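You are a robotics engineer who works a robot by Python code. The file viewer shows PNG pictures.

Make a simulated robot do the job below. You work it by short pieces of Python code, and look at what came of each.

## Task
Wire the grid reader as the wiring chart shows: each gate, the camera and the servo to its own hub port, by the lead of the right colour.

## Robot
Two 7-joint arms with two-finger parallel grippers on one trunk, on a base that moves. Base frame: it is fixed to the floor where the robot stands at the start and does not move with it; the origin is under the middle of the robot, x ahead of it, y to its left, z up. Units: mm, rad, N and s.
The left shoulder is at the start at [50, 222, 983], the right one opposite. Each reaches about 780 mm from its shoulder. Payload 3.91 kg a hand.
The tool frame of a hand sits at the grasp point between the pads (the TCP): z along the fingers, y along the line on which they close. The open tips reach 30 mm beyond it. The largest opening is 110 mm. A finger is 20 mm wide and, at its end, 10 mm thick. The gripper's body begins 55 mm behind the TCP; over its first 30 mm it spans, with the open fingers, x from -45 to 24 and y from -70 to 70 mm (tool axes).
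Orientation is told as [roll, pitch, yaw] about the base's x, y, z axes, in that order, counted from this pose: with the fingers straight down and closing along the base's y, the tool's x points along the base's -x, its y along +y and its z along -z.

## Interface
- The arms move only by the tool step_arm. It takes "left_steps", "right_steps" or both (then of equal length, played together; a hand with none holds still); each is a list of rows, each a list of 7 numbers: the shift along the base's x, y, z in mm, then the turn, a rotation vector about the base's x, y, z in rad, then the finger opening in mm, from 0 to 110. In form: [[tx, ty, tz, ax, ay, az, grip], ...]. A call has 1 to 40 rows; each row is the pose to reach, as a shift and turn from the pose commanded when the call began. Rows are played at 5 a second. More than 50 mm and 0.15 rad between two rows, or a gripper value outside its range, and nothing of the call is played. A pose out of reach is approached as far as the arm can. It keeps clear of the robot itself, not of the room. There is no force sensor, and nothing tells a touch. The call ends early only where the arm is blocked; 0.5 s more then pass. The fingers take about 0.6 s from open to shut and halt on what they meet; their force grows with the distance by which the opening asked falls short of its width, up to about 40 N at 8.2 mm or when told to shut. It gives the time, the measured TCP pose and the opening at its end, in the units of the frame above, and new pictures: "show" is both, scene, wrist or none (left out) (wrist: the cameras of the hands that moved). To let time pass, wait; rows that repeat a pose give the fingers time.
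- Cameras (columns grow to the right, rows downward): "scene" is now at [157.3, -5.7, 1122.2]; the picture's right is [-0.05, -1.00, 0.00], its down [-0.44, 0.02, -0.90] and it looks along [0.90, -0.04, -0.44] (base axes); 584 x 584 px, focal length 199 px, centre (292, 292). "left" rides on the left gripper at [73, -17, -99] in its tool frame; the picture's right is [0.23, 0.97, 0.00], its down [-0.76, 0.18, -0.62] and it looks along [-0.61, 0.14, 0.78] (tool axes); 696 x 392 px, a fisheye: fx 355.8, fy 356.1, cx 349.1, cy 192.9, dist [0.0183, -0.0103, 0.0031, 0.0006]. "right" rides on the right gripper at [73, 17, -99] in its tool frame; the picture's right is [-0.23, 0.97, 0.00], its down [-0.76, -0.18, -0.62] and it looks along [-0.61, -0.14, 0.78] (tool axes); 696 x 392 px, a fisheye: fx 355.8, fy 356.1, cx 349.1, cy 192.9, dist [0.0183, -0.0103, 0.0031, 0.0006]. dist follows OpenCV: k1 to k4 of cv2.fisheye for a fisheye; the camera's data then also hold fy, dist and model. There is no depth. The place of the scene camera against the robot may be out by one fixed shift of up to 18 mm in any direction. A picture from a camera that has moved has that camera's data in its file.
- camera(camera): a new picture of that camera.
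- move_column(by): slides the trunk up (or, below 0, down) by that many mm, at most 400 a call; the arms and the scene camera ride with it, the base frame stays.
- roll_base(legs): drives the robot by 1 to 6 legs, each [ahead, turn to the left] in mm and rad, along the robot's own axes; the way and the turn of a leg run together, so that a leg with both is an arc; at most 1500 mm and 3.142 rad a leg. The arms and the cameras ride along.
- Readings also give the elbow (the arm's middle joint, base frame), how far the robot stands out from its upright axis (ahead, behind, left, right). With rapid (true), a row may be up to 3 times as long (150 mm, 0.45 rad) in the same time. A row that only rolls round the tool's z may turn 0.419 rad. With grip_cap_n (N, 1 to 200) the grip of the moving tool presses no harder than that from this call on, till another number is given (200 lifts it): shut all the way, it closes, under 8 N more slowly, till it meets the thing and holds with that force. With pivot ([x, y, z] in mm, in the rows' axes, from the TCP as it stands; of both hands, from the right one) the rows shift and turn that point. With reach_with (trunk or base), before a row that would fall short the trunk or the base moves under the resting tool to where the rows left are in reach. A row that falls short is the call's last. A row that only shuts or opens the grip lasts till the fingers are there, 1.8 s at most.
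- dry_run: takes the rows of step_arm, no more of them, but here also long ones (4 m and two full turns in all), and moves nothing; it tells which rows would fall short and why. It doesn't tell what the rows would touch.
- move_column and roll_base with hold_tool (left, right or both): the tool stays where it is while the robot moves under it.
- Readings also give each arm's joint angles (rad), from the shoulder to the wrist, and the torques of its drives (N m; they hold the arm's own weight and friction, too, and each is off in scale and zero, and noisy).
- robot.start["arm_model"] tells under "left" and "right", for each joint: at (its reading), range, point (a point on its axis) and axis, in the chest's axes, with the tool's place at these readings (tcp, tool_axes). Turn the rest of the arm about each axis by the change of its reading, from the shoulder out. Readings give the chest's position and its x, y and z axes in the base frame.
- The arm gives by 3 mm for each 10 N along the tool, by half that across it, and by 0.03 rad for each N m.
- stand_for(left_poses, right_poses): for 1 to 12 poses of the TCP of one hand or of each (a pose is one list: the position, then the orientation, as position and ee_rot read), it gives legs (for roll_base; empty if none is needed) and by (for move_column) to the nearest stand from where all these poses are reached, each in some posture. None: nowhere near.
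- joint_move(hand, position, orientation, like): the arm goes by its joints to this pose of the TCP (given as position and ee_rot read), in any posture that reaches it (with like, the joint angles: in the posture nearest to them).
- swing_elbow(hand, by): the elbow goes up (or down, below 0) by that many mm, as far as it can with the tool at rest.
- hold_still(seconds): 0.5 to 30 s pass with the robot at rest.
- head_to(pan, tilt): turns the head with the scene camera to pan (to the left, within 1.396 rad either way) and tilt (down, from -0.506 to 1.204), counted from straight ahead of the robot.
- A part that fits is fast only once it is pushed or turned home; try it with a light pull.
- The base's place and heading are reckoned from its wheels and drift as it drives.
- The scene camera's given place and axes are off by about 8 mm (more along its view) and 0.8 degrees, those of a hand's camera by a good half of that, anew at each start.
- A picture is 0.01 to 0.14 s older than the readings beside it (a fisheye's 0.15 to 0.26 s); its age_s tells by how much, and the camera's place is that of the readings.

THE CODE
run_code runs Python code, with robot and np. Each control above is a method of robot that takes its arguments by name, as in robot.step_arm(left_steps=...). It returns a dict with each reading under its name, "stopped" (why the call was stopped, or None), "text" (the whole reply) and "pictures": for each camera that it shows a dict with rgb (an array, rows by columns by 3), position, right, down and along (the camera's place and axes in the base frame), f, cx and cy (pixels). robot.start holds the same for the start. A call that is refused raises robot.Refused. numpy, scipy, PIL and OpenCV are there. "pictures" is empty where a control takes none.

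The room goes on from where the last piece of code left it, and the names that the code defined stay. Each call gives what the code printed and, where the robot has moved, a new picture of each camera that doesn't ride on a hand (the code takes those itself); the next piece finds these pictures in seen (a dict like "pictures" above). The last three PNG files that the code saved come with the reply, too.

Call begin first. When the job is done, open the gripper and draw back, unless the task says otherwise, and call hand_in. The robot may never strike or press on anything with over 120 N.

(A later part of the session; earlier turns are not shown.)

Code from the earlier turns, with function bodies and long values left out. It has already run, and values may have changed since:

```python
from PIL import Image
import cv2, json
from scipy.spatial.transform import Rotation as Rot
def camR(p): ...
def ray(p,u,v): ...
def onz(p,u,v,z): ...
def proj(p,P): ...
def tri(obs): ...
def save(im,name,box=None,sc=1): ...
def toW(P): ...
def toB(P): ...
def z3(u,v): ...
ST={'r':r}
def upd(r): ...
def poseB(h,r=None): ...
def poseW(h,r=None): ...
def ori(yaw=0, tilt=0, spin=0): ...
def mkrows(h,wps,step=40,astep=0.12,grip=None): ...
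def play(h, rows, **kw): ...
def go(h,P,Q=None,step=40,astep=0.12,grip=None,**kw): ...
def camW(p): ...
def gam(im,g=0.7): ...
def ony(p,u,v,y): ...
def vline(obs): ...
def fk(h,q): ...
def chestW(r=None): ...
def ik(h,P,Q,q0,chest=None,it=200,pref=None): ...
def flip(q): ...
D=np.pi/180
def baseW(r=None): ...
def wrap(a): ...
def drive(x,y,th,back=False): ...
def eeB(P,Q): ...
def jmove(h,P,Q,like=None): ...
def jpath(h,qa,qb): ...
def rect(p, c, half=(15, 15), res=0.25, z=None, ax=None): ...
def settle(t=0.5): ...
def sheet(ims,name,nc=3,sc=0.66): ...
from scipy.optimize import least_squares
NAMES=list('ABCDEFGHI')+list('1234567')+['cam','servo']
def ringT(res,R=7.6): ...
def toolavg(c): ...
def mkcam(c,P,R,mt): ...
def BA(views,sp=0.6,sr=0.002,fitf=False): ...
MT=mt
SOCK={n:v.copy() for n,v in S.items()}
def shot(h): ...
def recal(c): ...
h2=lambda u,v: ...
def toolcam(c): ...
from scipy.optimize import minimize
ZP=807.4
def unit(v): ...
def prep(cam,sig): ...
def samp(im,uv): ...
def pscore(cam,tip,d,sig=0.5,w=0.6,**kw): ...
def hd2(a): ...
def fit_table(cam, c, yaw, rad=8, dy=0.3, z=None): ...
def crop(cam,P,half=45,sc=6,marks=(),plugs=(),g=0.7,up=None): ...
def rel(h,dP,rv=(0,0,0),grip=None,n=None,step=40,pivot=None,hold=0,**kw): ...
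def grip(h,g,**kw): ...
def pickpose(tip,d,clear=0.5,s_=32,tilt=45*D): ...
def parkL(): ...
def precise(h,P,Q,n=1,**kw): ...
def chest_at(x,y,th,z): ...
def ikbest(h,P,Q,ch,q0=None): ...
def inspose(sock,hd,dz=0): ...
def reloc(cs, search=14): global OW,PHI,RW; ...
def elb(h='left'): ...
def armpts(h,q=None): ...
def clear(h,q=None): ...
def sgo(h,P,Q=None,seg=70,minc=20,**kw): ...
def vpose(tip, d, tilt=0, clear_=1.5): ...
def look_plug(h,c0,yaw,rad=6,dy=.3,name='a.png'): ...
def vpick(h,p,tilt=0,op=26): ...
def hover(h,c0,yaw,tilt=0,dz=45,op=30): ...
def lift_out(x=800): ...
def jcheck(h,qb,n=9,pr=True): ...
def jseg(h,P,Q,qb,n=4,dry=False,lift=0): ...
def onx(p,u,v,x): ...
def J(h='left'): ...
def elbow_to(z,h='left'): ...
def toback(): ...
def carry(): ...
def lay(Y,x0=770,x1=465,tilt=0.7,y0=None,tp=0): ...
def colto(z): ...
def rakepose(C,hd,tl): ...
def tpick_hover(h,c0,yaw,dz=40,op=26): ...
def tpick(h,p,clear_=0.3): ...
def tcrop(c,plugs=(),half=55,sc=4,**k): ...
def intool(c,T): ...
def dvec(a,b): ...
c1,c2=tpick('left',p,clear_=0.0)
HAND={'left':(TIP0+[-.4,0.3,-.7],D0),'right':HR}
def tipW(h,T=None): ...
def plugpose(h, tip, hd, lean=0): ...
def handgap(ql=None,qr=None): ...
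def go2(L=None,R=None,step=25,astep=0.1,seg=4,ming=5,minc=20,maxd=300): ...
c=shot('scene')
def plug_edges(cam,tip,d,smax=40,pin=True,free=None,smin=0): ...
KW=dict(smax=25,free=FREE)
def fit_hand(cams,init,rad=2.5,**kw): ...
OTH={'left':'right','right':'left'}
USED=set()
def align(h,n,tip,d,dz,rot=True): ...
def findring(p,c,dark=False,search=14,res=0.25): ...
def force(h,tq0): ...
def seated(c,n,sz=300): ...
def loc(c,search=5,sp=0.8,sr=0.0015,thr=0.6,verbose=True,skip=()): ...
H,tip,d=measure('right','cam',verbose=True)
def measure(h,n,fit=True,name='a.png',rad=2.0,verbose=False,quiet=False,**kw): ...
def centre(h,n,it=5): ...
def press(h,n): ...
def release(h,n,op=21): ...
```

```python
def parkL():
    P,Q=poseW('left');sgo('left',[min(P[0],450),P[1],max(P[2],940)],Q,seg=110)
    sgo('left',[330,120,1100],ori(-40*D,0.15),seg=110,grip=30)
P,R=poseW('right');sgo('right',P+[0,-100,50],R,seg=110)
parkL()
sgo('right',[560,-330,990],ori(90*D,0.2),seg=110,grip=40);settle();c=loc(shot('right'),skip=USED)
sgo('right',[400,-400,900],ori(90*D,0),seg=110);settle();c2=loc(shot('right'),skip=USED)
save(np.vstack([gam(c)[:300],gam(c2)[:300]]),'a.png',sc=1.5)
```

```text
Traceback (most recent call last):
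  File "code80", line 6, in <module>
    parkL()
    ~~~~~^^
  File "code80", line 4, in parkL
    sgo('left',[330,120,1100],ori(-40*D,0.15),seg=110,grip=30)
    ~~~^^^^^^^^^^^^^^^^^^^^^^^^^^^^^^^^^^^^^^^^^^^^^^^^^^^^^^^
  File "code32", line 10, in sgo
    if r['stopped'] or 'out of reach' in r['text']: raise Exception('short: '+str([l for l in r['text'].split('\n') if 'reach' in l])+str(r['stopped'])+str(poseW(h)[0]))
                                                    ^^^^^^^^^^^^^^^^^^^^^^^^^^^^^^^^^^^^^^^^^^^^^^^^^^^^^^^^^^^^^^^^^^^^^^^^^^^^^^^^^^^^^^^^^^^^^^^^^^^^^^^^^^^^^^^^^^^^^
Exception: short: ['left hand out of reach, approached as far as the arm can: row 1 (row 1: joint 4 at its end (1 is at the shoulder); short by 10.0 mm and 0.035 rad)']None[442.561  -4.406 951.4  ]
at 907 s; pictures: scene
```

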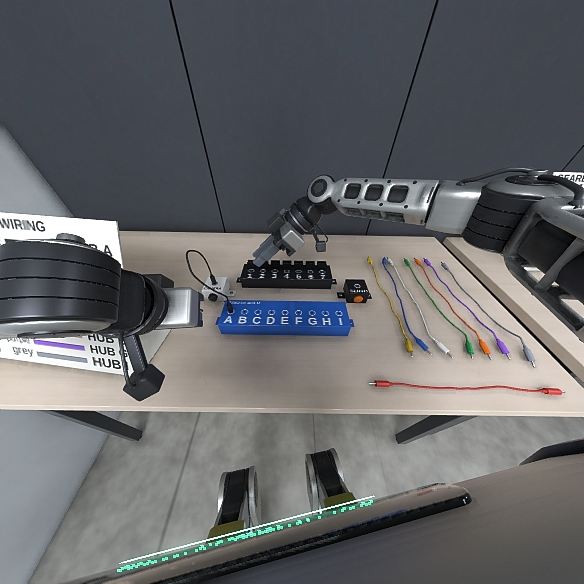

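```python
def parkL():
    P,Q=poseW('left');sgo('left',[440,min(P[1],-10),max(P[2],980)],ori(-10*D,0.15),seg=110,grip=30)
    sgo('left',[390,110,1110],ori(-60*D,0.1),seg=110)
parkL();print(J(),elb(),clear('left'))
sgo('right',[560,-330,990],ori(90*D,0.2),seg=110,grip=40);settle();c=loc(shot('right'),skip=USED)
sgo('right',[400,-400,900],ori(90*D,0),seg=110);settle();c2=loc(shot('right'),skip=USED)
save(np.vstack([gam(c)[:300],gam(c2)[:300]]),'a.png',sc=1.5)
```

```text
[1.742, 1.166, -1.103, 2.11, 2.004, -1.953, -0.15] [ 207.  312. 1158.] (133, 533)
loc right BCDEFGHI4567 [ 0.843 -0.224  0.36 ] [-0.169 -0.15   0.109] max px 0.41
Traceback (most recent call last):
  File "code81", line 7, in <module>
    sgo('right',[400,-400,900],ori(90*D,0),seg=110);settle();c2=loc(shot('right'),skip=USED)
    ~~~^^^^^^^^^^^^^^^^^^^^^^^^^^^^^^^^^^^^^^^^^^^^
  File "code32", line 10, in sgo
    if r['stopped'] or 'out of reach' in r['text']: raise Exception('short: '+str([l for l in r['text'].split('\n') if 'reach' in l])+str(r['stopped'])+str(poseW(h)[0]))
                                                    ^^^^^^^^^^^^^^^^^^^^^^^^^^^^^^^^^^^^^^^^^^^^^^^^^^^^^^^^^^^^^^^^^^^^^^^^^^^^^^^^^^^^^^^^^^^^^^^^^^^^^^^^^^^^^^^^^^^^^
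Exception: short: ['right hand out of reach, approached as far as the arm can: row 3 (row 3: joint 4 at its end (1 is at the shoulder); short by 29.0 mm and 0.035 rad)']None[ 425.076 -390.594  913.8  ]
at 918 s; pictures: scene
```

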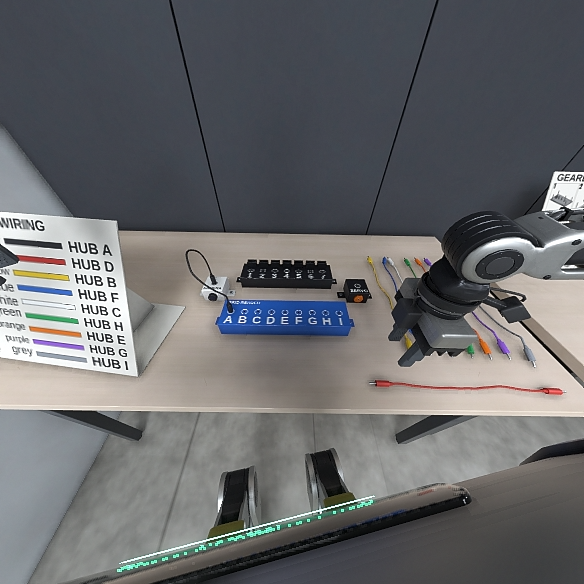

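```python
colto(1225)
sgo('right',[440,-395,890],ori(90*D,0));sgo('right',[392,-392,885],ori(90*D,0));settle();c2=loc(shot('right'),skip=USED);print(J('right'))
save(np.vstack([gam(c)[:300],gam(c2)[:300]]),'a.png',sc=1.5)
```

```text
loc right Is [ 0.585 -0.185 -0.236] [-0.126 -0.001  0.032] max px 0.03
[1.417, 1.173, -2.171, 2.424, 0.934, -1.162, 0.016]
at 924 s; pictures: scene, a.png
```

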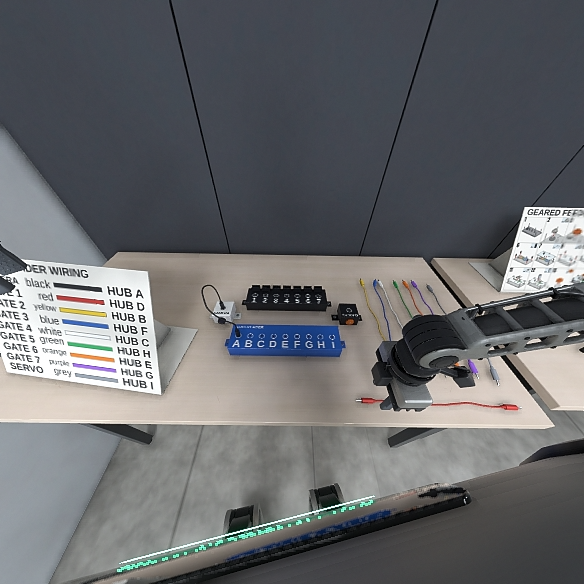

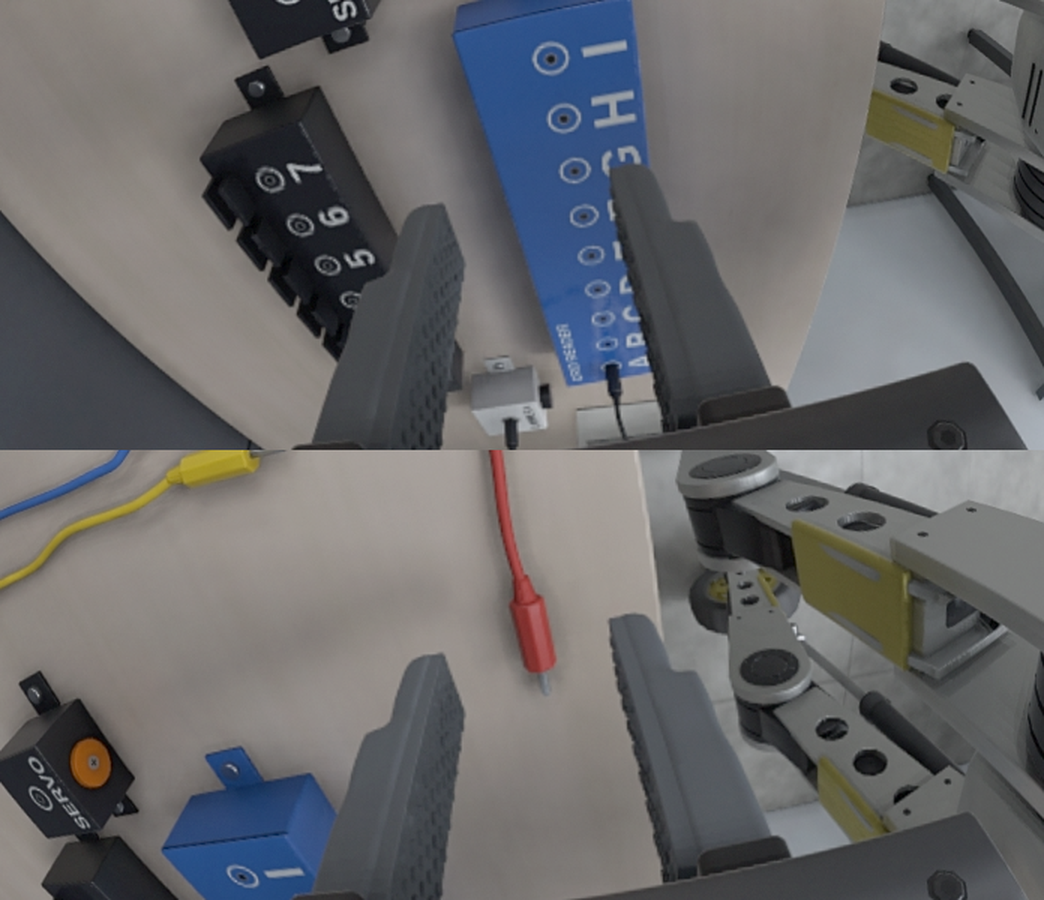

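```python
p=fit_table(c2,onz(c2,533/1.5,185/1.5,ZP)[:2],90*D,rad=4)
def rev(p): return (p[0]-54*p[1],-p[1])
vpick('right',rev(p))
def putdown(h,z=834.3):
    settle();rel(h,[0,0,z-poseW(h)[0][2]],n=2);grip(h,26);rel(h,[0,0,55],step=25)
sgo('right',[440,-280,848],ori(90*D,0),step=25);sgo('right',[440,-55,848],ori(90*D,0),step=25)
putdown('right')
sgo('right',[430,-375,895],ori(90*D,-0.3),seg=110,grip=50);colto(1170) if False else None
settle();c=loc(shot('right'),skip=USED);save(gam(c),'a.png',sc=1.5)
```

```text
plug centre [ 394.082 -378.082] yaw deg 88.7 score 4.77
gap 10.9 err [2.133 0.726 0.3  ] (448, 523)
loc right s [0.337 0.263 0.59 ] [ 0.046 -0.497  0.203] max px 0.01
at 941 s; pictures: scene, a.png
```

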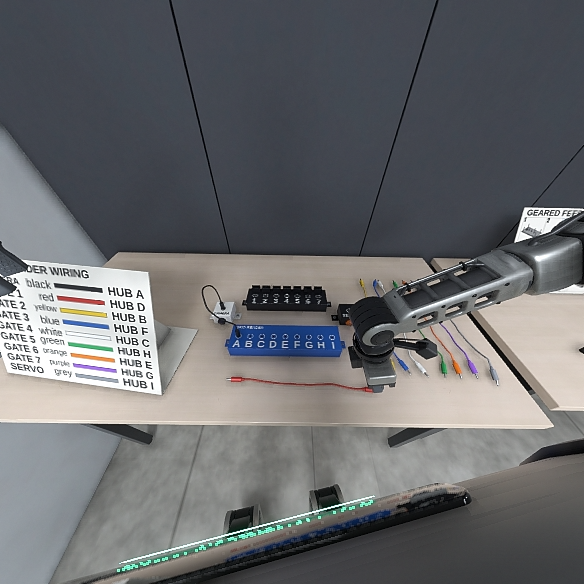

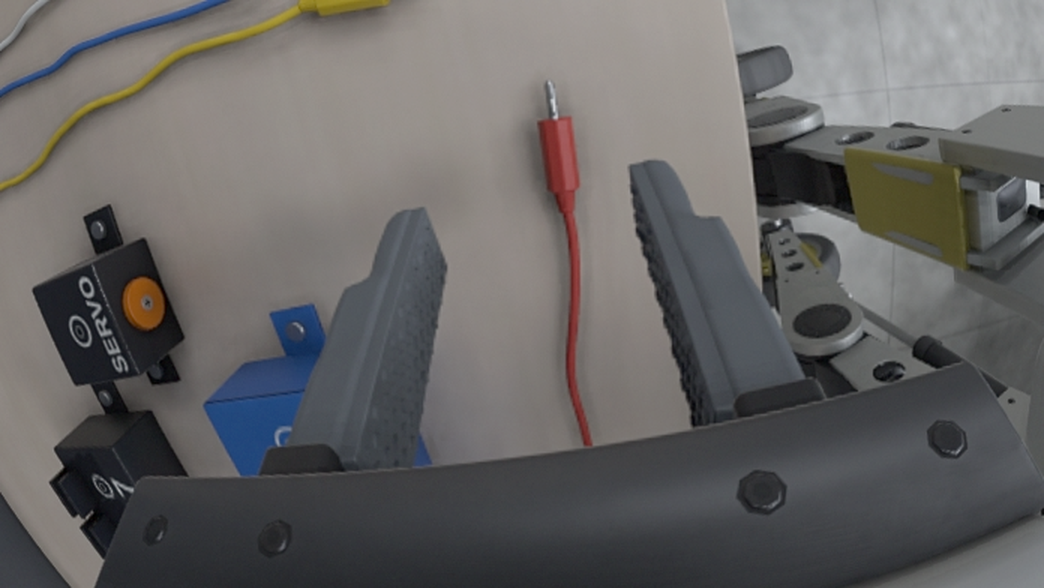

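```python
def yawof(p): return np.arctan2(p[1][1],p[1][0])
def ctr(p): return p[0]-27*p[1]
def look_plug(h,c0,yaw,rad=6,dy=.3):
    settle();c=loc(shot(h),skip=USED,verbose=False);p=fit_table(c,c0[:2],yaw,rad,dy);return p,c
def tpick(h,p,clear_=0.0):
    P,Q=pickpose(*p,clear=clear_,s_=32.5)
    go(h,P+[0,0,10],Q,step=20);settle();c=loc(shot(h),verbose=False,skip=USED)
    p2=fit_table(c,ctr(p)[:2],yawof(p),rad=2,dy=0.0)
    P,Q=pickpose(*p2,clear=clear_,s_=32.5);Pm,Qm=c['T']
    rel(h,P-Pm,Rot.from_matrix(Q@Qm.T).as_rotvec(),n=2,hold=1);settle();c1=loc(shot(h),verbose=False,skip=USED)
    e=c1['T'][0]-P;print('pre-close err',e)
    if e[2]>1.2: rel(h,[0,0,-min(e[2]-.4,1.5)],n=1,hold=1)
    r=grip(h,0,hold=1);print('gap',r[h+'_finger_gap']);assert 9.5<r[h+'_finger_gap']<12.5
    rel(h,[0,0,12],n=2);settle();c2=shot(h);assert 9.5<ST['r'][h+'_finger_gap']<12.5
    HAND[h]=(np.array([16.6,0.1 if h=='left' else -0.4,49.6]),dvec(47*D,0))
    return tcrop(c2,[(*HAND[h],KW)],sc=2.727)[:300,:300]
def pickR(p):
    p,c=tpick_hover('right',ctr(p),yawof(p));im=tpick('right',p);P=ctr(p)
    sgo('right',[P[0]+5,P[1]+5,860],ori(yawof(p)+np.pi,-0.4));sgo('right',[max(P[0],440),P[1]-8,868],ori(90*D,0));return im
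def lookL(c0):
    sgo('left',[420,0,1000],ori(-80*D,0),seg=110,grip=50);sgo('left',[c0[0]-5,c0[1]-10,895],ori(-90*D,-0.45),seg=110);settle()
    return loc(shot('left'),skip=USED,verbose=False)
pr=fit_table(c,onz(c,560/1.5,155/1.5,ZP)[:2],-90*D,rad=4)
colto(1190)
imR=pickR(pr)
c=lookL([440,-58]);pl=fit_table(c,[440,-58],90*D,rad=12)
save(np.hstack([imR,gam(c)[:300,100:600],crop(c,ctr(pl),50,3,plugs=[pl])]),'a.png')
```

```text
plug centre [ 420.109 -391.12 ] yaw deg -93.2 score 4.85
plug centre [ 420.614 -391.17 ] yaw deg -93.2 score 4.88
plug centre [ 419.678 -390.869] yaw deg -93.6 score 4.99
pre-close err [-0.512 -2.049 -0.898]
gap 11.0
plug centre [439.796 -76.873] yaw deg 89.3 score 4.81
Traceback (most recent call last):
  File "code84", line 28, in <module>
    save(np.hstack([imR,gam(c)[:300,100:600],crop(c,ctr(pl),50,3,plugs=[pl])]),'a.png')
         ~~~~~~~~~^^^^^^^^^^^^^^^^^^^^^^^^^^^^^^^^^^^^^^^^^^^^^^^^^^^^^^^^^^^^
ValueError: all the input array dimensions except for the concatenation axis must match exactly, but along dimension 0, the array at index 0 has size 299 and the array at index 1 has size 300
at 958 s; pictures: scene
```

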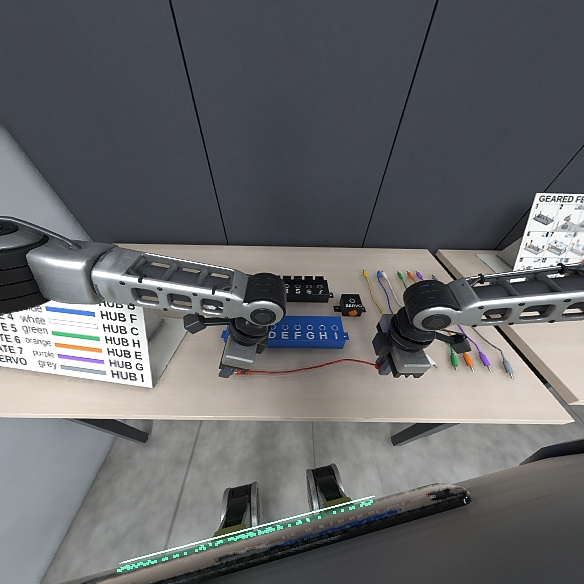

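```python
def row(ims,name='a.png',H=300):
    save(np.hstack([cv2.resize(i,(int(round(i.shape[1]*H/i.shape[0])),H)) for i in ims]),name)
im1=crop(c,ctr(pl),50,3,plugs=[pl])
p,c=tpick_hover('left',ctr(pl),yawof(pl));imL=tpick('left',p)
row([imR,im1,imL])
```

```text
plug centre [439.955 -77.27 ] yaw deg 89.1 score 4.81
plug centre [439.845 -77.182] yaw deg 90.0 score 5.04
pre-close err [ 0.982  0.467 -0.03 ]
gap 10.9
at 964 s; pictures: scene, a.png
```

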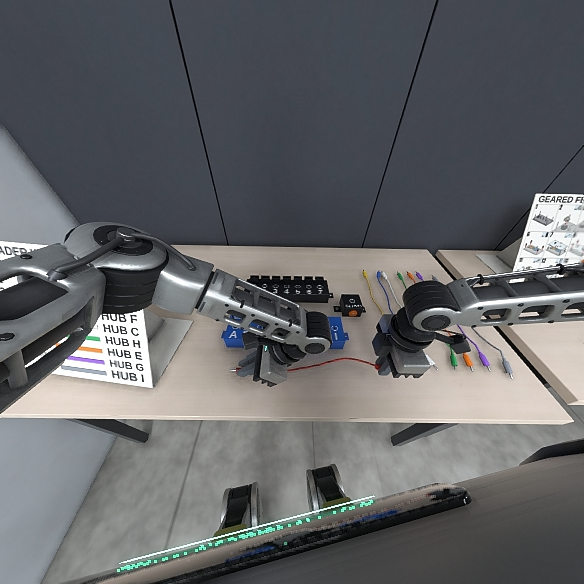

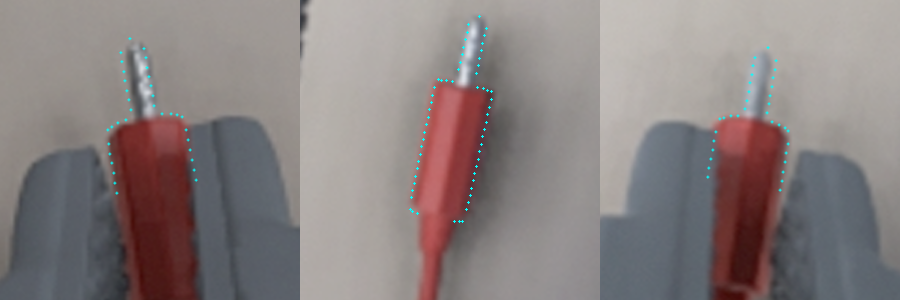

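```python
def form(n,hdL=10*D,z=890):
    PL_,QL=poseW('left');PR_,QR=poseW('right');yl=min(-120,PL_[1]-25)
    go2(L=([440,yl,885],ori(-95*D,0)),R=([445,yl-290,885],ori(90*D,0)))
    go2(L=([455,yl-15,925],ori(-50*D,0.4)),R=([480,yl-275,925],ori(90*D,0.4)))
    y=SOCK[n][1]
    go2(L=plugpose('left',[505,min(y,yl-15),z],0),R=plugpose('right',[600,min(y,yl-15)-185,z],90*D))
form('D');colto(1130)
go2(L=plugpose('left',SOCK['D']+[0,0,25],10*D),R=plugpose('right',[640,-225,870],100*D))
go2(L=plugpose('left',SOCK['D']+[0,0,6],10*D))
assert centre('left','D')
press('left','D');release('left','D')
```

```text
tips [ 441. -105.  834.] [ 445. -428.  835.] tail dist 253.0 gap 189 chart 112 grips 10.9 11.0
tips [ 458. -139.  875.] [ 480. -391.  872.] tail dist 218.0 gap 196 chart 127 grips 10.9 11.0
tips [ 505. -144.  889.] [ 599. -329.  890.] tail dist 208.0 gap 174 chart 106 grips 10.9 11.0
tips [ 548. -145.  864.] [ 640. -226.  868.] tail dist 123.0 gap 90 chart 70 grips 10.8 11.0
tips [ 547. -141.  846.] [ 640. -226.  867.] tail dist 128.0 gap 93 chart 71 grips 10.8 11.0
in hand tip [20.521  0.269 44.39 ] pitch 58.3 yaw -0.5 score 4.45
D tip - socket [-6.47  0.79  7.37] lean [-11.   -2.6] rings BCDEFGH CDEF23456
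in hand tip [20.35   0.354 44.701] pitch 59.4 yaw -0.3 score 4.22
D tip - socket [ 0.75 -1.42  2.87] lean [-0.9  0. ] rings None CDEF23456
in hand tip [20.313  0.292 45.121] pitch 59.2 yaw -0.3 score 4.12
D tip - socket [0.39 1.33 3.36] lean [-0.8  0.1] rings None CDEF23456
in hand tip [20.56   0.382 44.408] pitch 59.3 yaw -0.2 score 4.24
D tip - socket [-0.68 -0.19  1.9 ] lean [-0.9  0.2] rings None CEF23456
in hand tip [20.492  0.326 44.377] pitch 59.3 yaw -0.3 score 4.2
D tip - socket [ 0.44 -0.22  3.05] lean [-0.8  0. ] rings None CDEF23456
  cmd -5.0 tip [ 0.6 -0.2 -3.5] lean [-0.9  0.2] F [-2.1  2.2  2.9] None
  cmd -15.0 tip [ -0.6  -0.2 -10.4] lean [-0.2  0.3] F [-2.6  3.2 11.2] None
  cmd -17.5 tip [ -0.2  -0.1 -13.4] lean [-0.4  0.3] F [-2.   3.1  8.8] None
  cmd -20.0 tip [  0.3  -0.  -13.5] lean [-0.1  0.3] F [-2.3  3.4 11.5] None
  cmd -22.5 tip [  0.2  -0.3 -13.5] lean [0.4 0.2] F [-3.1  3.9 16.7] None
  cmd -12.0 tip [ -0.3  -0.4 -14.2] lean [-1.3  0.1] F [-0.   2.5 -7. ] None
at 997 s; pictures: scene, a.png
```

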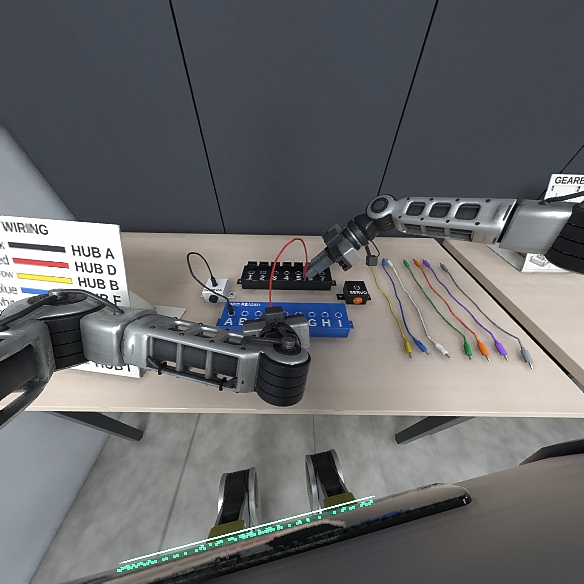

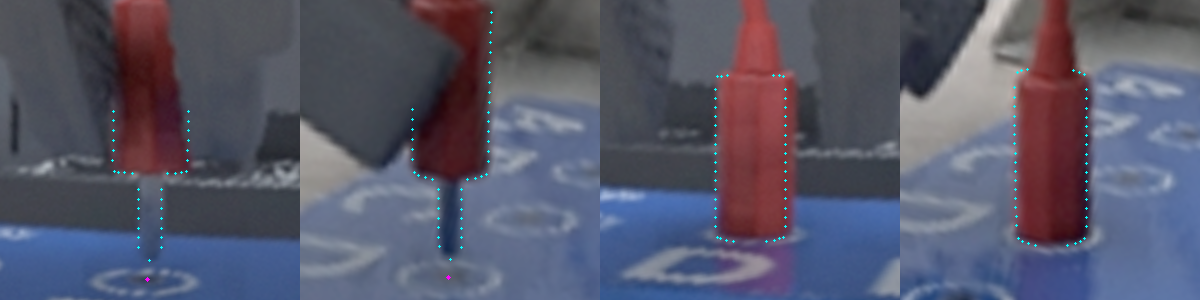

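```python
def observe(n,hd=0):
    y=SOCK[n][1]
    P,R=poseW('left');go2(L=([min(P[0],485),P[1],P[2]+8],R))
    go2(L=([485,np.clip(y-15,-300,-60),925],ori(hd,0.62)));grip('left',110)
observe('1',5*D)
go2(R=plugpose('right',SOCK['1']+[0,-80,35],95*D));go2(R=plugpose('right',SOCK['1']+[0,0,25],95*D))
H,tip,d=measure('right','1',rad=3);save(np.vstack([gam(ST['m']['a'])[:300],gam(ST['m']['b'])[:300]]),'b.png')
```

```text
tips [ 510. -145.  848.] [ 641. -226.  866.] tail dist 154.0 gap 131 chart 65 grips 20.8 10.9
tips [494. -85. 877.] [ 641. -226.  866.] tail dist 193.0 gap 160 chart 111 grips 20.8 10.9
tips [494. -84. 877.] [ 706. -149.  878.] tail dist 205.0 gap 163 chart 112 grips 109.7 10.9
tips [494. -84. 877.] [710. -69. 864.] tail dist 198.0 gap 144 chart 110 grips 109.7 10.9
in hand tip [15.917 -0.294 49.568] pitch 46.2 yaw 0.6 score 4.53
1 tip - socket [ 2.49  0.12 25.09] lean [-0.7  0.8] rings B1 BCEFGHIs
at 1004 s; pictures: scene, a.png, b.png
```

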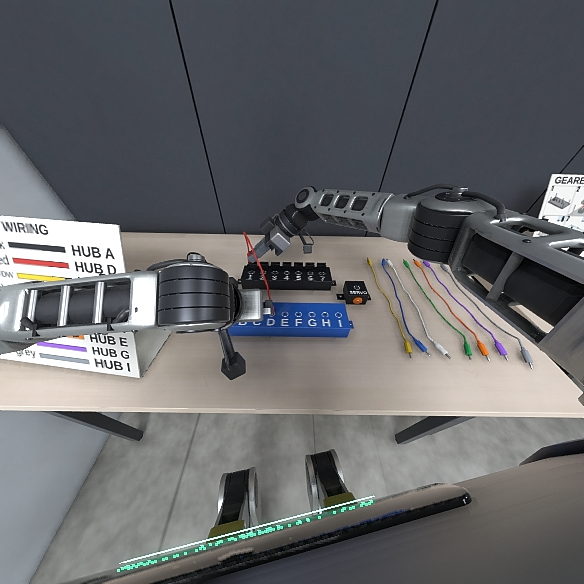

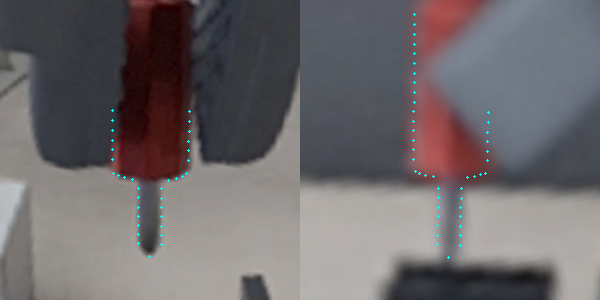

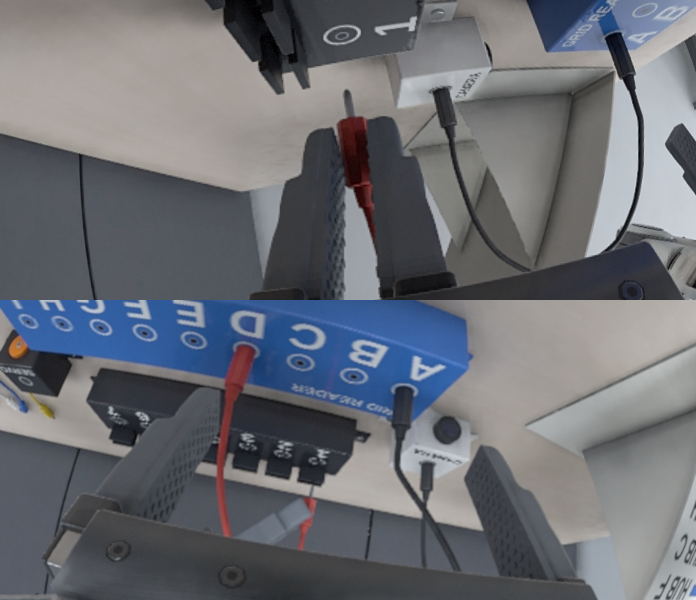

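```python
a=ST['m']['a']
for uv in[(310,84),(301,89),(296,93)]: print('base?',onz(a,*uv,839.5))
im=gam(a,0.45)[0:120,190:430].copy();im=cv2.resize(im,None,fx=5,fy=5,interpolation=cv2.INTER_CUBIC)
for X in(720,725,730,735):
    for Z in(839.5,849.5,859.5):
        u=(proj(a,[X,-55,Z])-[190,0]+.5)*5;cv2.circle(im,(int(u[0]),int(u[1])),3,(255,0,255) if X%10 else (0,255,0),-1)
save(im,'a.png')
```

```text
base? [730.45 -22.35 839.5 ]
base? [736.434 -17.908 839.5  ]
base? [740.27  -13.567 839.5  ]
at 1004 s; pictures: a.png
```

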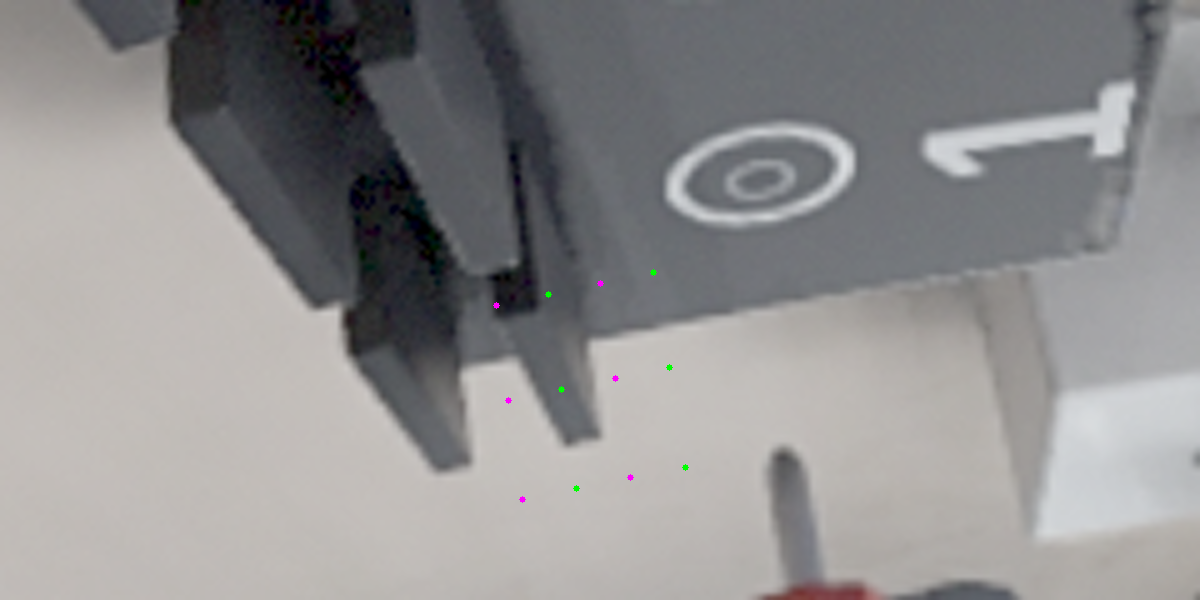

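```python
HAND['right']=H
go2(R=plugpose('right',SOCK['1']+[-2,0,25],86*D));go2(R=plugpose('right',SOCK['1']+[-1.5,0,6],86*D))
assert centre('right','1')
press('right','1');release('right','1',op=16)
```

```text
tips [494. -84. 877.] [706. -68. 864.] tail dist 194.0 gap 127 chart 110 grips 109.7 10.9
tips [494. -84. 877.] [708. -70. 847.] tail dist 197.0 gap 123 chart 110 grips 109.7 10.9
in hand tip [15.743 -0.309 49.468] pitch 45.1 yaw 0.5 score 4.38
1 tip - socket [-0.05 -0.79  7.88] lean [0.3 0.8] rings 12 BCEFGHIs
in hand tip [16.089 -0.337 48.897] pitch 45.5 yaw 0.3 score 4.34
1 tip - socket [0.53 0.41 2.4 ] lean [0.4 0.5] rings 12 BCEFGHIs
in hand tip [16.008 -0.339 49.067] pitch 45.5 yaw 0.3 score 4.36
1 tip - socket [0.65 0.46 2.45] lean [0.4 0.5] rings 12 BCEFGHIs
in hand tip [15.663 -0.391 49.301] pitch 44.1 yaw 0.2 score 4.32
1 tip - socket [-0.13 -0.28  3.46] lean [0.6 1.8] rings 12 BCEFGHIs
in hand tip [15.73  -0.397 49.222] pitch 44.7 yaw 0.2 score 4.34
1 tip - socket [-0.62  0.43  3.14] lean [ 0.  -0.5] rings 12 BCEFGHIs
Traceback (most recent call last):
  File "code89", line 4, in <module>
    assert centre('right','1')
           ~~~~~~^^^^^^^^^^^^^
AssertionError
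at 1012 s; pictures: scene, a.png
```

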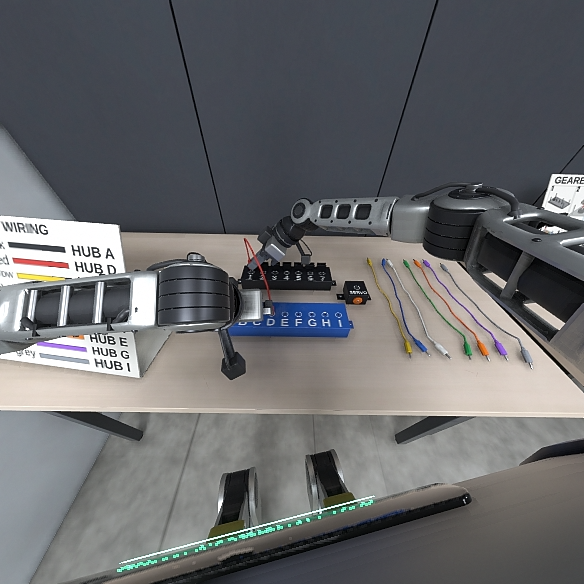

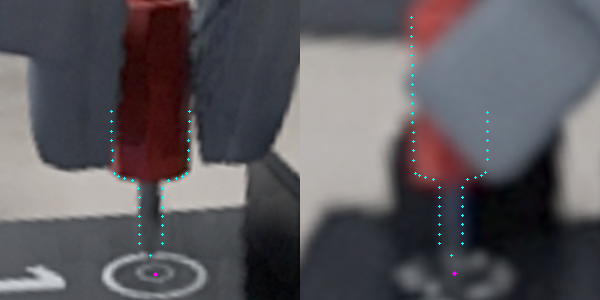

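```python
def centre(h,n,it=7):
    for i in range(it):
        H,tip,d=measure(h,n);HAND[h]=H;e=tip-SOCK[n]
        if np.hypot(*e[:2])<(0.6 if i<2 else 0.85) and np.hypot(*d[:2])<2*D and e[2]<5: return True
        align(h,n,tip,d,3,rot=np.hypot(*d[:2])>1.5*D)
    return False
assert centre('right','1')
press('right','1');release('right','1',op=16)
```

```text
in hand tip [15.996 -0.346 49.131] pitch 45.6 yaw 0.4 score 4.23
1 tip - socket [-0.46 -1.1   2.95] lean [-0.2 -1.4] rings 12 BCEFGHIs
in hand tip [15.39  -0.484 49.875] pitch 44.1 yaw 0.1 score 4.31
1 tip - socket [0.5  0.64 2.98] lean [0.1 0. ] rings 12 BCEFGHIs
in hand tip [15.637 -0.406 49.513] pitch 44.6 yaw 0.3 score 4.36
1 tip - socket [ 0.68 -0.69  3.95] lean [-0.  -0.4] rings 12 BCEFGHIs
in hand tip [15.777 -0.482 49.452] pitch 45.2 yaw 0.1 score 4.23
1 tip - socket [-0.93  0.61  2.19] lean [ 0.2 -1. ] rings 12 BCEFGHIs
in hand tip [16.136 -0.403 49.001] pitch 46.2 yaw 0.2 score 4.24
1 tip - socket [-0.55  0.07  2.74] lean [-0.1 -2.1] rings 12 BCEFGHIs
in hand tip [15.408 -0.434 49.781] pitch 44.0 yaw 0.2 score 4.33
1 tip - socket [0.08 0.77 3.04] lean [0.1 2.1] rings 12 BCEFGHIs
in hand tip [15.758 -0.389 49.508] pitch 45.4 yaw 0.4 score 4.25
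1 tip - socket [-0.01 -0.45  3.13] lean [-0.  -1.1] rings 12 BCEFGHIs
  cmd -5.0 tip [-0.  -0.2 -3.7] lean [-0.  -0.7] F [-0.1  1.3  2.6] 2
  cmd -15.0 tip [ 0.   0.1 -9.4] lean [-0.2 -0.5] F [-2.7  0.1  9.2] 23
  cmd -17.5 tip [ -0.   -0.4 -10. ] lean [-0.2 -0.4] F [-3.  -0.2 11.7] 23
  cmd -20.0 tip [  0.   -0.2 -14. ] lean [-0.3 -0.6] F [-2.9 -1.2  9. ] 23
  cmd -22.5 tip [  0.1  -0.1 -14. ] lean [-0.1 -0.5] F [-4.  -2.2 12.9] 23
  cmd -25.0 tip [  0.1   0.2 -14.1] lean [-0.  -0.1] F [-2.9 -1.  16.5] 23
  cmd -12.0 tip [  0.   -0.5 -13.9] lean [-0.1 -1.3] F [ 1.2  2.4 -2.8] 23
at 1034 s; pictures: scene, a.png
```

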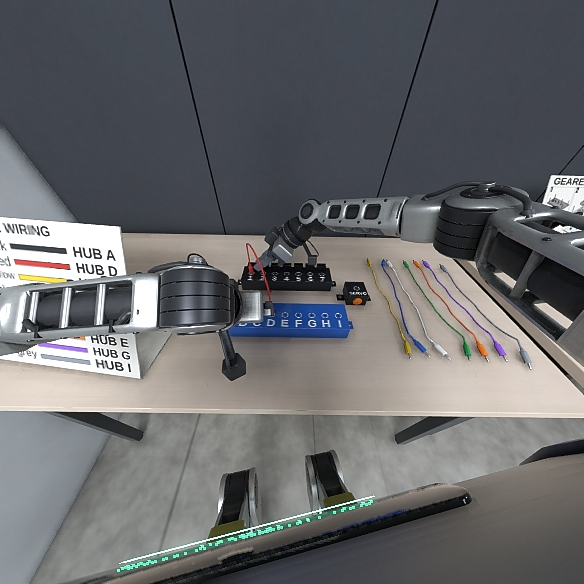

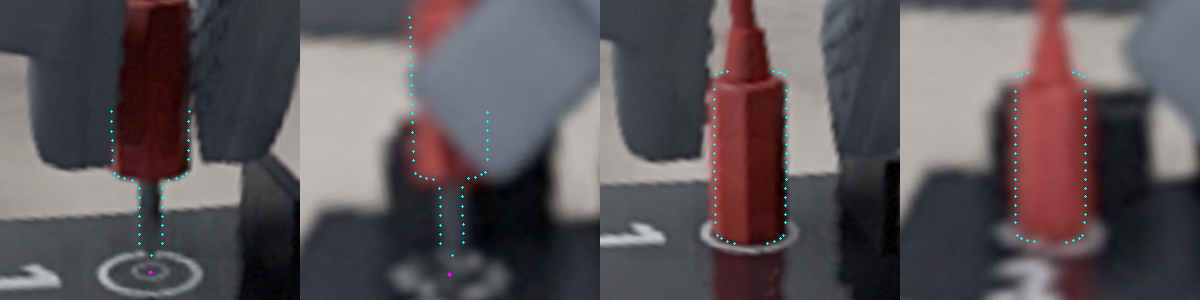

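```python
def centre(h,n,it=8):
    for i in range(it):
        H,tip,d=measure(h,n);HAND[h]=H;e=tip-SOCK[n]
        if np.hypot(*e[:2])<(0.65 if i<2 else 0.9) and np.hypot(*d[:2])<2*D and e[2]<5: return True
        t=tip.copy()
        if np.hypot(*e[:2])<1.6: t[:2]=SOCK[n][:2]+0.6*e[:2]
        dd=d if np.hypot(*d[:2])>3*D else unit(d*0.6+0.4*np.array([0,0,-1.]))
        align(h,n,t,dd,3,rot=np.hypot(*d[:2])>1.5*D)
    return False
def leave():
    P,R=poseW('right');sgo('right',P+[-3,-45,45],R,seg=110)
    parkL()
    P,R=poseW('right');sgo('right',[min(P[0],680),min(P[1]-60,-380),1010],ori(80*D,0.3),seg=110,grip=30);colto(1200)
def lane_look(Y,X=480):
    sgo('right',[X+30,Y,980],ori(20*D,0),seg=110,grip=26);sgo('right',[X,Y,885],ori(0,0),seg=110);settle()
    return loc(shot('right'),skip=USED,verbose=False)
leave()
c=lane_look(-465);p=fit_table(c,[481,-464],180*D,rad=10)
row([gam(c)[:300],crop(c,ctr(p),50,3,plugs=[p])])
```

```text
plug centre [ 479.11  -468.006] yaw deg 170.0 score 5.41
at 1051 s; pictures: scene, a.png
```

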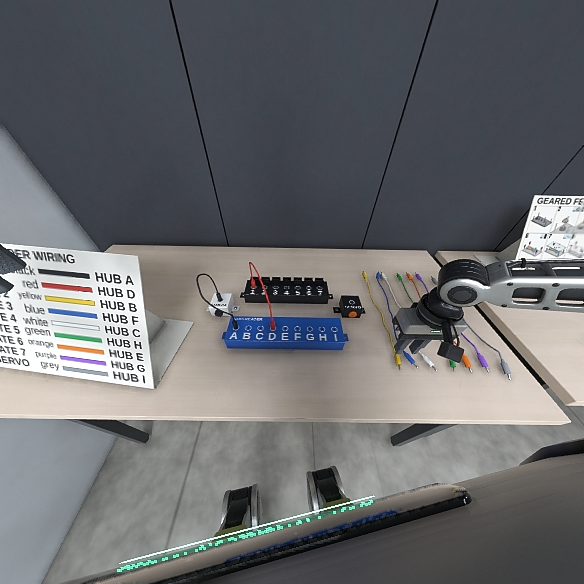

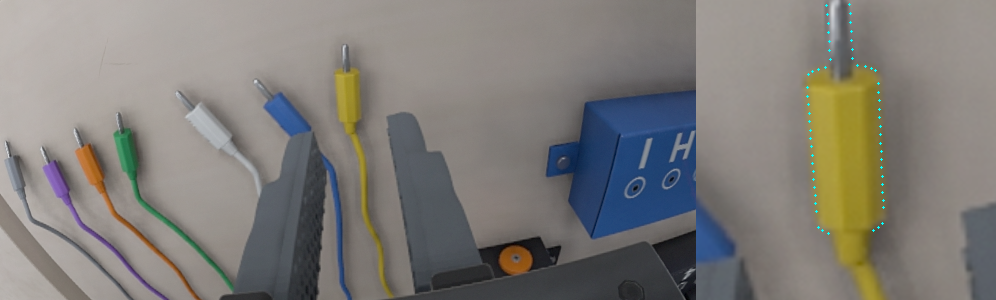

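```python
def lift_lane(p):
    vpick('right',p,op=21);assert 9.5<ST['r']['right_finger_gap']<12.5
    P,Q=poseW('right')
    sgo('right',[P[0]+25,P[1],1000],ori(0,0.1),seg=80,step=25);sgo('right',[P[0]+45,P[1],1185],ori(0,0.35),seg=80,step=25)
    sgo('right',[470,-400,1185],ori(60*D,0.4),seg=110,step=30)
    sgo('right',[435,-70,1175],ori(90*D,0.6),seg=170,step=30);settle(6);print(J('right'),handgap())
lift_lane(p)
```

```text
gap 11.0 err [1.8   0.303 0.5  ] (501, 466)
[2.03, 0.405, -1.518, 1.97, 1.918, -1.03, 0.229] 121
at 1075 s; pictures: scene
```

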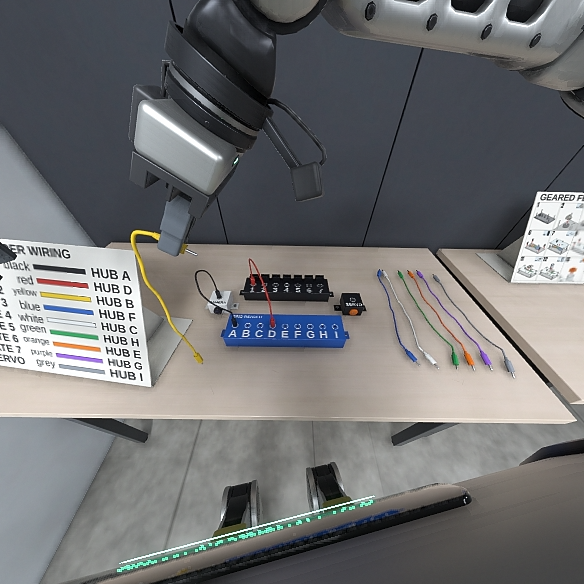

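```python
sc_=camW(seen['scene']);print(onx(sc_,202,364,435))
def lay_strip(y0=-70,y1=-385,zt=1115,X=437):
    W=[]
    for k,z in [(0.0,zt+25),(0.08,zt),(0.26,zt-30),(0.48,zt-80),(0.68,zt-135),(0.86,905),(0.97,865),(1,850)]:
        W.append(([X,y0+(y1-y0)*k,z],ori(90*D,0.6*(1-k))))
    r=play('right',mkrows('right',W,step=15));settle();P,_=poseW('right');assert abs(P[2]-850)<6 and abs(P[1]-y1)<6,P
    putdown('right')
    sgo('right',[X,y1+8,895],ori(90*D,-0.3),grip=50);settle()
    return loc(shot('right'),skip=USED,verbose=False)
c=lay_strip();pr=fit_table(c,[437,-385],-90*D,rad=8)
row([gam(c)[:300],crop(c,ctr(pr),50,3,plugs=[pr])])
```

```text
[435.     -5.909 889.881]
plug centre [ 430.139 -382.121] yaw deg -67.6 score 4.93
at 1087 s; pictures: scene, a.png
```

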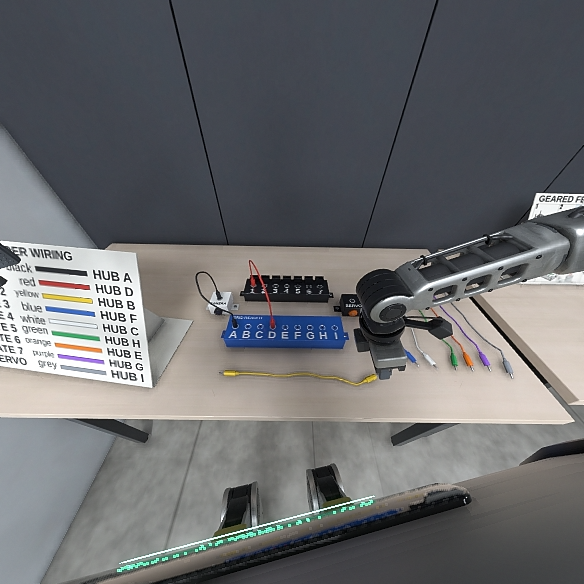

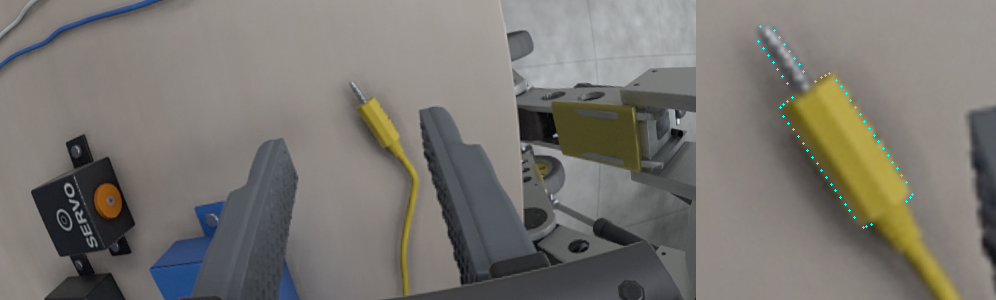

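```python
def guessL(uv):
    return onz(camW(seen['scene']),*uv,ZP)
g=guessL((229,373));print(g)
imR=pickR(pr)
c=lookL(g+[0,-15,0]);pl=fit_table(c,g[:2]+[0,-12],90*D,rad=14)
row([imR,gam(c)[:300,100:600],crop(c,ctr(pl),50,3,plugs=[pl])])
```

```text
[452.221 -37.639 807.4  ]
plug centre [ 429.646 -381.803] yaw deg -67.6 score 5.05
plug centre [ 429.734 -381.683] yaw deg -68.7 score 4.85
pre-close err [-0.115  0.341  0.612]
gap 10.4
plug centre [441.827 -74.516] yaw deg 100.8 score 5.14
at 1104 s; pictures: scene, a.png
```

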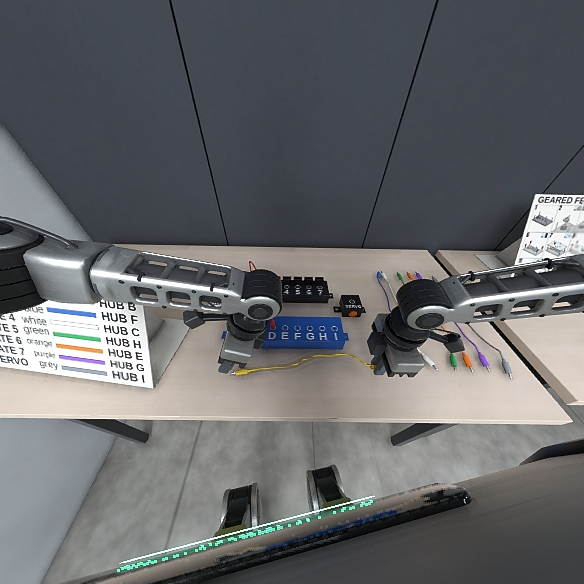

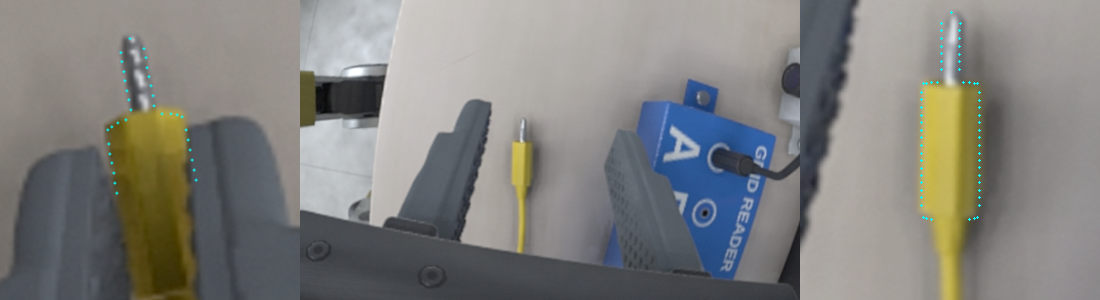

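```python
def tpick(h,p,clear_=0.0,yaw=None):
    def adj(p):
        if yaw is None: return p
        d=hd2(yaw);return (p[0]-32.5*p[1]+32.5*d,d)
    P,Q=pickpose(*adj(p),clear=clear_,s_=32.5)
    go(h,P+[0,0,12],Q,step=20);settle();c=loc(shot(h),verbose=False,skip=USED)
    p2=fit_table(c,ctr(p)[:2],yawof(p),rad=2,dy=0.0)
    P,Q=pickpose(*adj(p2),clear=clear_,s_=32.5);Pm,Qm=c['T']
    rel(h,P-Pm,Rot.from_matrix(Q@Qm.T).as_rotvec(),n=2,hold=1);settle();c1=loc(shot(h),verbose=False,skip=USED)
    e=c1['T'][0]-P;print('pre-close err',e)
    if e[2]>1.0: rel(h,[0,0,-min(e[2]-.2,1.5)],n=1,hold=1)
    r=grip(h,0,hold=1);print('gap',r[h+'_finger_gap']);assert 9.5<r[h+'_finger_gap']<12.5
    rel(h,[0,0,12],n=2);settle();c2=shot(h);assert 9.5<ST['r'][h+'_finger_gap']<12.5
    HAND[h]=(np.array([16.6,0.1 if h=='left' else -0.4,49.6]),dvec(47*D,0))
    return tcrop(c2,[(*HAND[h],KW)],sc=3)
def pickL(pl):
    y=yawof(pl);P=ctr(pl);ym=np.pi/2+np.arcsin(np.clip((443-P[0])/85,-.5,.5));yy=min(y,ym)
    print('yaw',y/D,'used',yy/D);assert y-yy<15*D
    d=hd2(yy);Pp,Q=pickpose(P+27*d,d);sgo('left',Pp+[0,0,40],Q,grip=26,seg=110)
    p,c=look_plug('left',P,y,rad=4,dy=.15)
    return tpick('left',p,yaw=None if yy==y else yy)
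def form(n,g,z=935):
    PL_,QL=poseW('left');PR_,QR=poseW('right');yl=min(-125,PL_[1]-35);yr=max(PR_[1],yl-270)
    go2(L=([435,yl,880],ori(-95*D,0)),R=([445,yr,880],ori(90*D,0)))
    go2(L=([445,yl-15,935],ori(-50*D,0.4)),R=([480,yl-255,945],ori(90*D,0.4)))
    y=min(SOCK[n][1],yl-20)
    go2(L=plugpose('left',[495,y,z],0),R=plugpose('right',[590,y-165,z],90*D))
    colto(1150)
imL=pickL(pl)
form('B','2')
go2(L=plugpose('left',[510,-110,935],0),R=plugpose('right',[670,-190,935],95*D))
go2(L=plugpose('left',SOCK['B']+[0,0,95],0),R=plugpose('right',[690,-150,935],100*D));settle()
row([imL,gam(shot('scene'),.9)[200:380,170:410]],H=500)
```

```text
yaw 100.7670797740686 used 90.79103331744801
plug centre [441.724 -74.868] yaw deg 98.7 score 5.24
plug centre [441.806 -74.923] yaw deg 99.2 score 5.66
pre-close err [-0.515  2.003  0.276]
gap 10.6
tips [ 436. -112.  831.] [ 444. -406.  829.] tail dist 224.0 gap 161 chart 110 grips 10.6 11.1
tips [ 446. -147.  882.] [ 481. -379.  893.] tail dist 200.0 gap 179 chart 135 grips 10.6 11.1
tips [ 496. -149.  936.] [ 589. -315.  936.] tail dist 190.0 gap 154 chart 107 grips 10.6 11.1
tips [ 511. -110.  935.] [ 670. -189.  934.] tail dist 178.0 gap 151 chart 117 grips 10.6 11.1
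tips [549. -77. 935.] [ 688. -150.  935.] tail dist 157.0 gap 140 chart 112 grips 10.6 11.1
at 1125 s; pictures: scene, a.png
```

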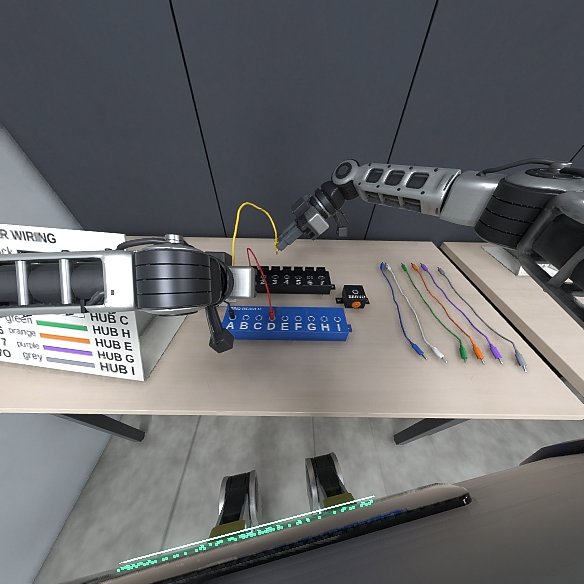

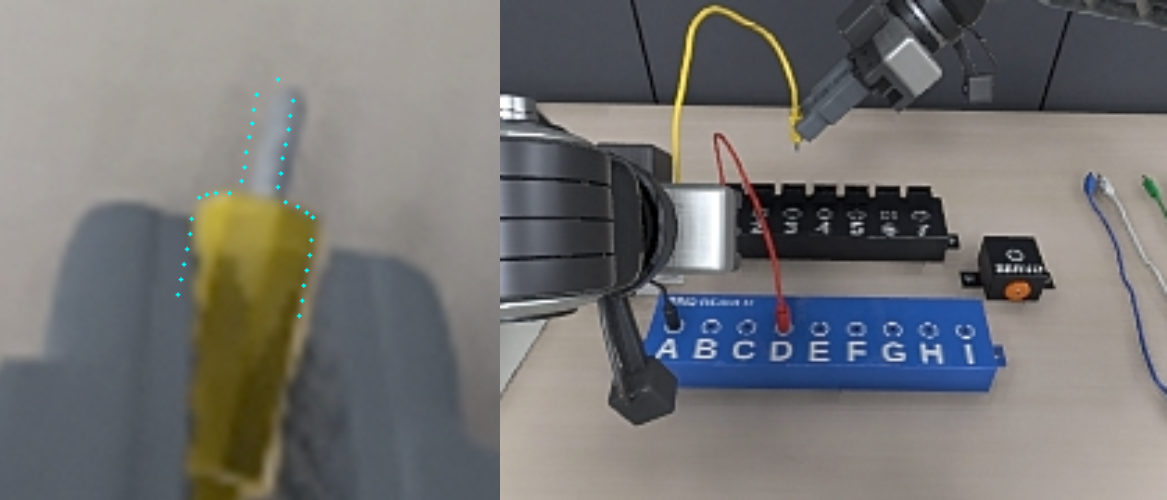

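```python
def fit_hand(cams,init,rad=2.5,**kw):
    kw={**KW,**kw};tip,d0=init;a=np.arctan2(d0[0],d0[2]);b=np.arcsin(d0[1])
    def mk(x):
        d=dvec(x[3]/15,x[4]/15);return x[:3]+14*d,d
    f=lambda x,**k:-np.mean([pscore(c,*mk(x),**kw,**k) for c in cams])+0.04*x[4]**2
    x0=np.r_[tip-14*dvec(a,b),a*15,b*15];rng=np.random.default_rng(0)
    cand=sorted([(f(x,sig=1,w=1.2),tuple(x)) for x in [x0+rng.uniform(-1,1,5)*[rad,.6*rad,rad,.7*rad,.3*rad] for _ in range(400)]])[:4]+[(0,tuple(x0))]
    best=min([minimize(f,np.array(x),method='Nelder-Mead',options=dict(initial_simplex=np.array(x)+np.vstack([np.zeros(5),.6*np.eye(5)]),xatol=.03,fatol=1e-3)) for _,x in cand],key=lambda o:o.fun)
    t,d=mk(best.x);print('in hand',t.round(1),'pitch',round(best.x[3]/15/D,1),'yaw',round(best.x[4]/15/D,1),'sc',round(-best.fun,2),end=' | ');return t,d
go2(L=plugpose('left',SOCK['B']+[0,0,20],0),R=plugpose('right',[690,-150,875],100*D))
H,tip,d=measure('left','B',rad=3.5);save(np.vstack([gam(ST['m']['a'])[:300],gam(ST['m']['b'])[:300]]),'b.png')
```

```text
tips [546. -77. 859.] [ 691. -150.  876.] tail dist 163.0 gap 143 chart 108 grips 10.6 11.1
in hand [16.   1.3 50.9] pitch 45.7 yaw 0.5 sc 5.22 | B tip - socket [ 1.07  1.23 19.11] lean [1.2 0.5] rings BCEFGH BC23
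at 1127 s; pictures: scene, a.png, b.png
```

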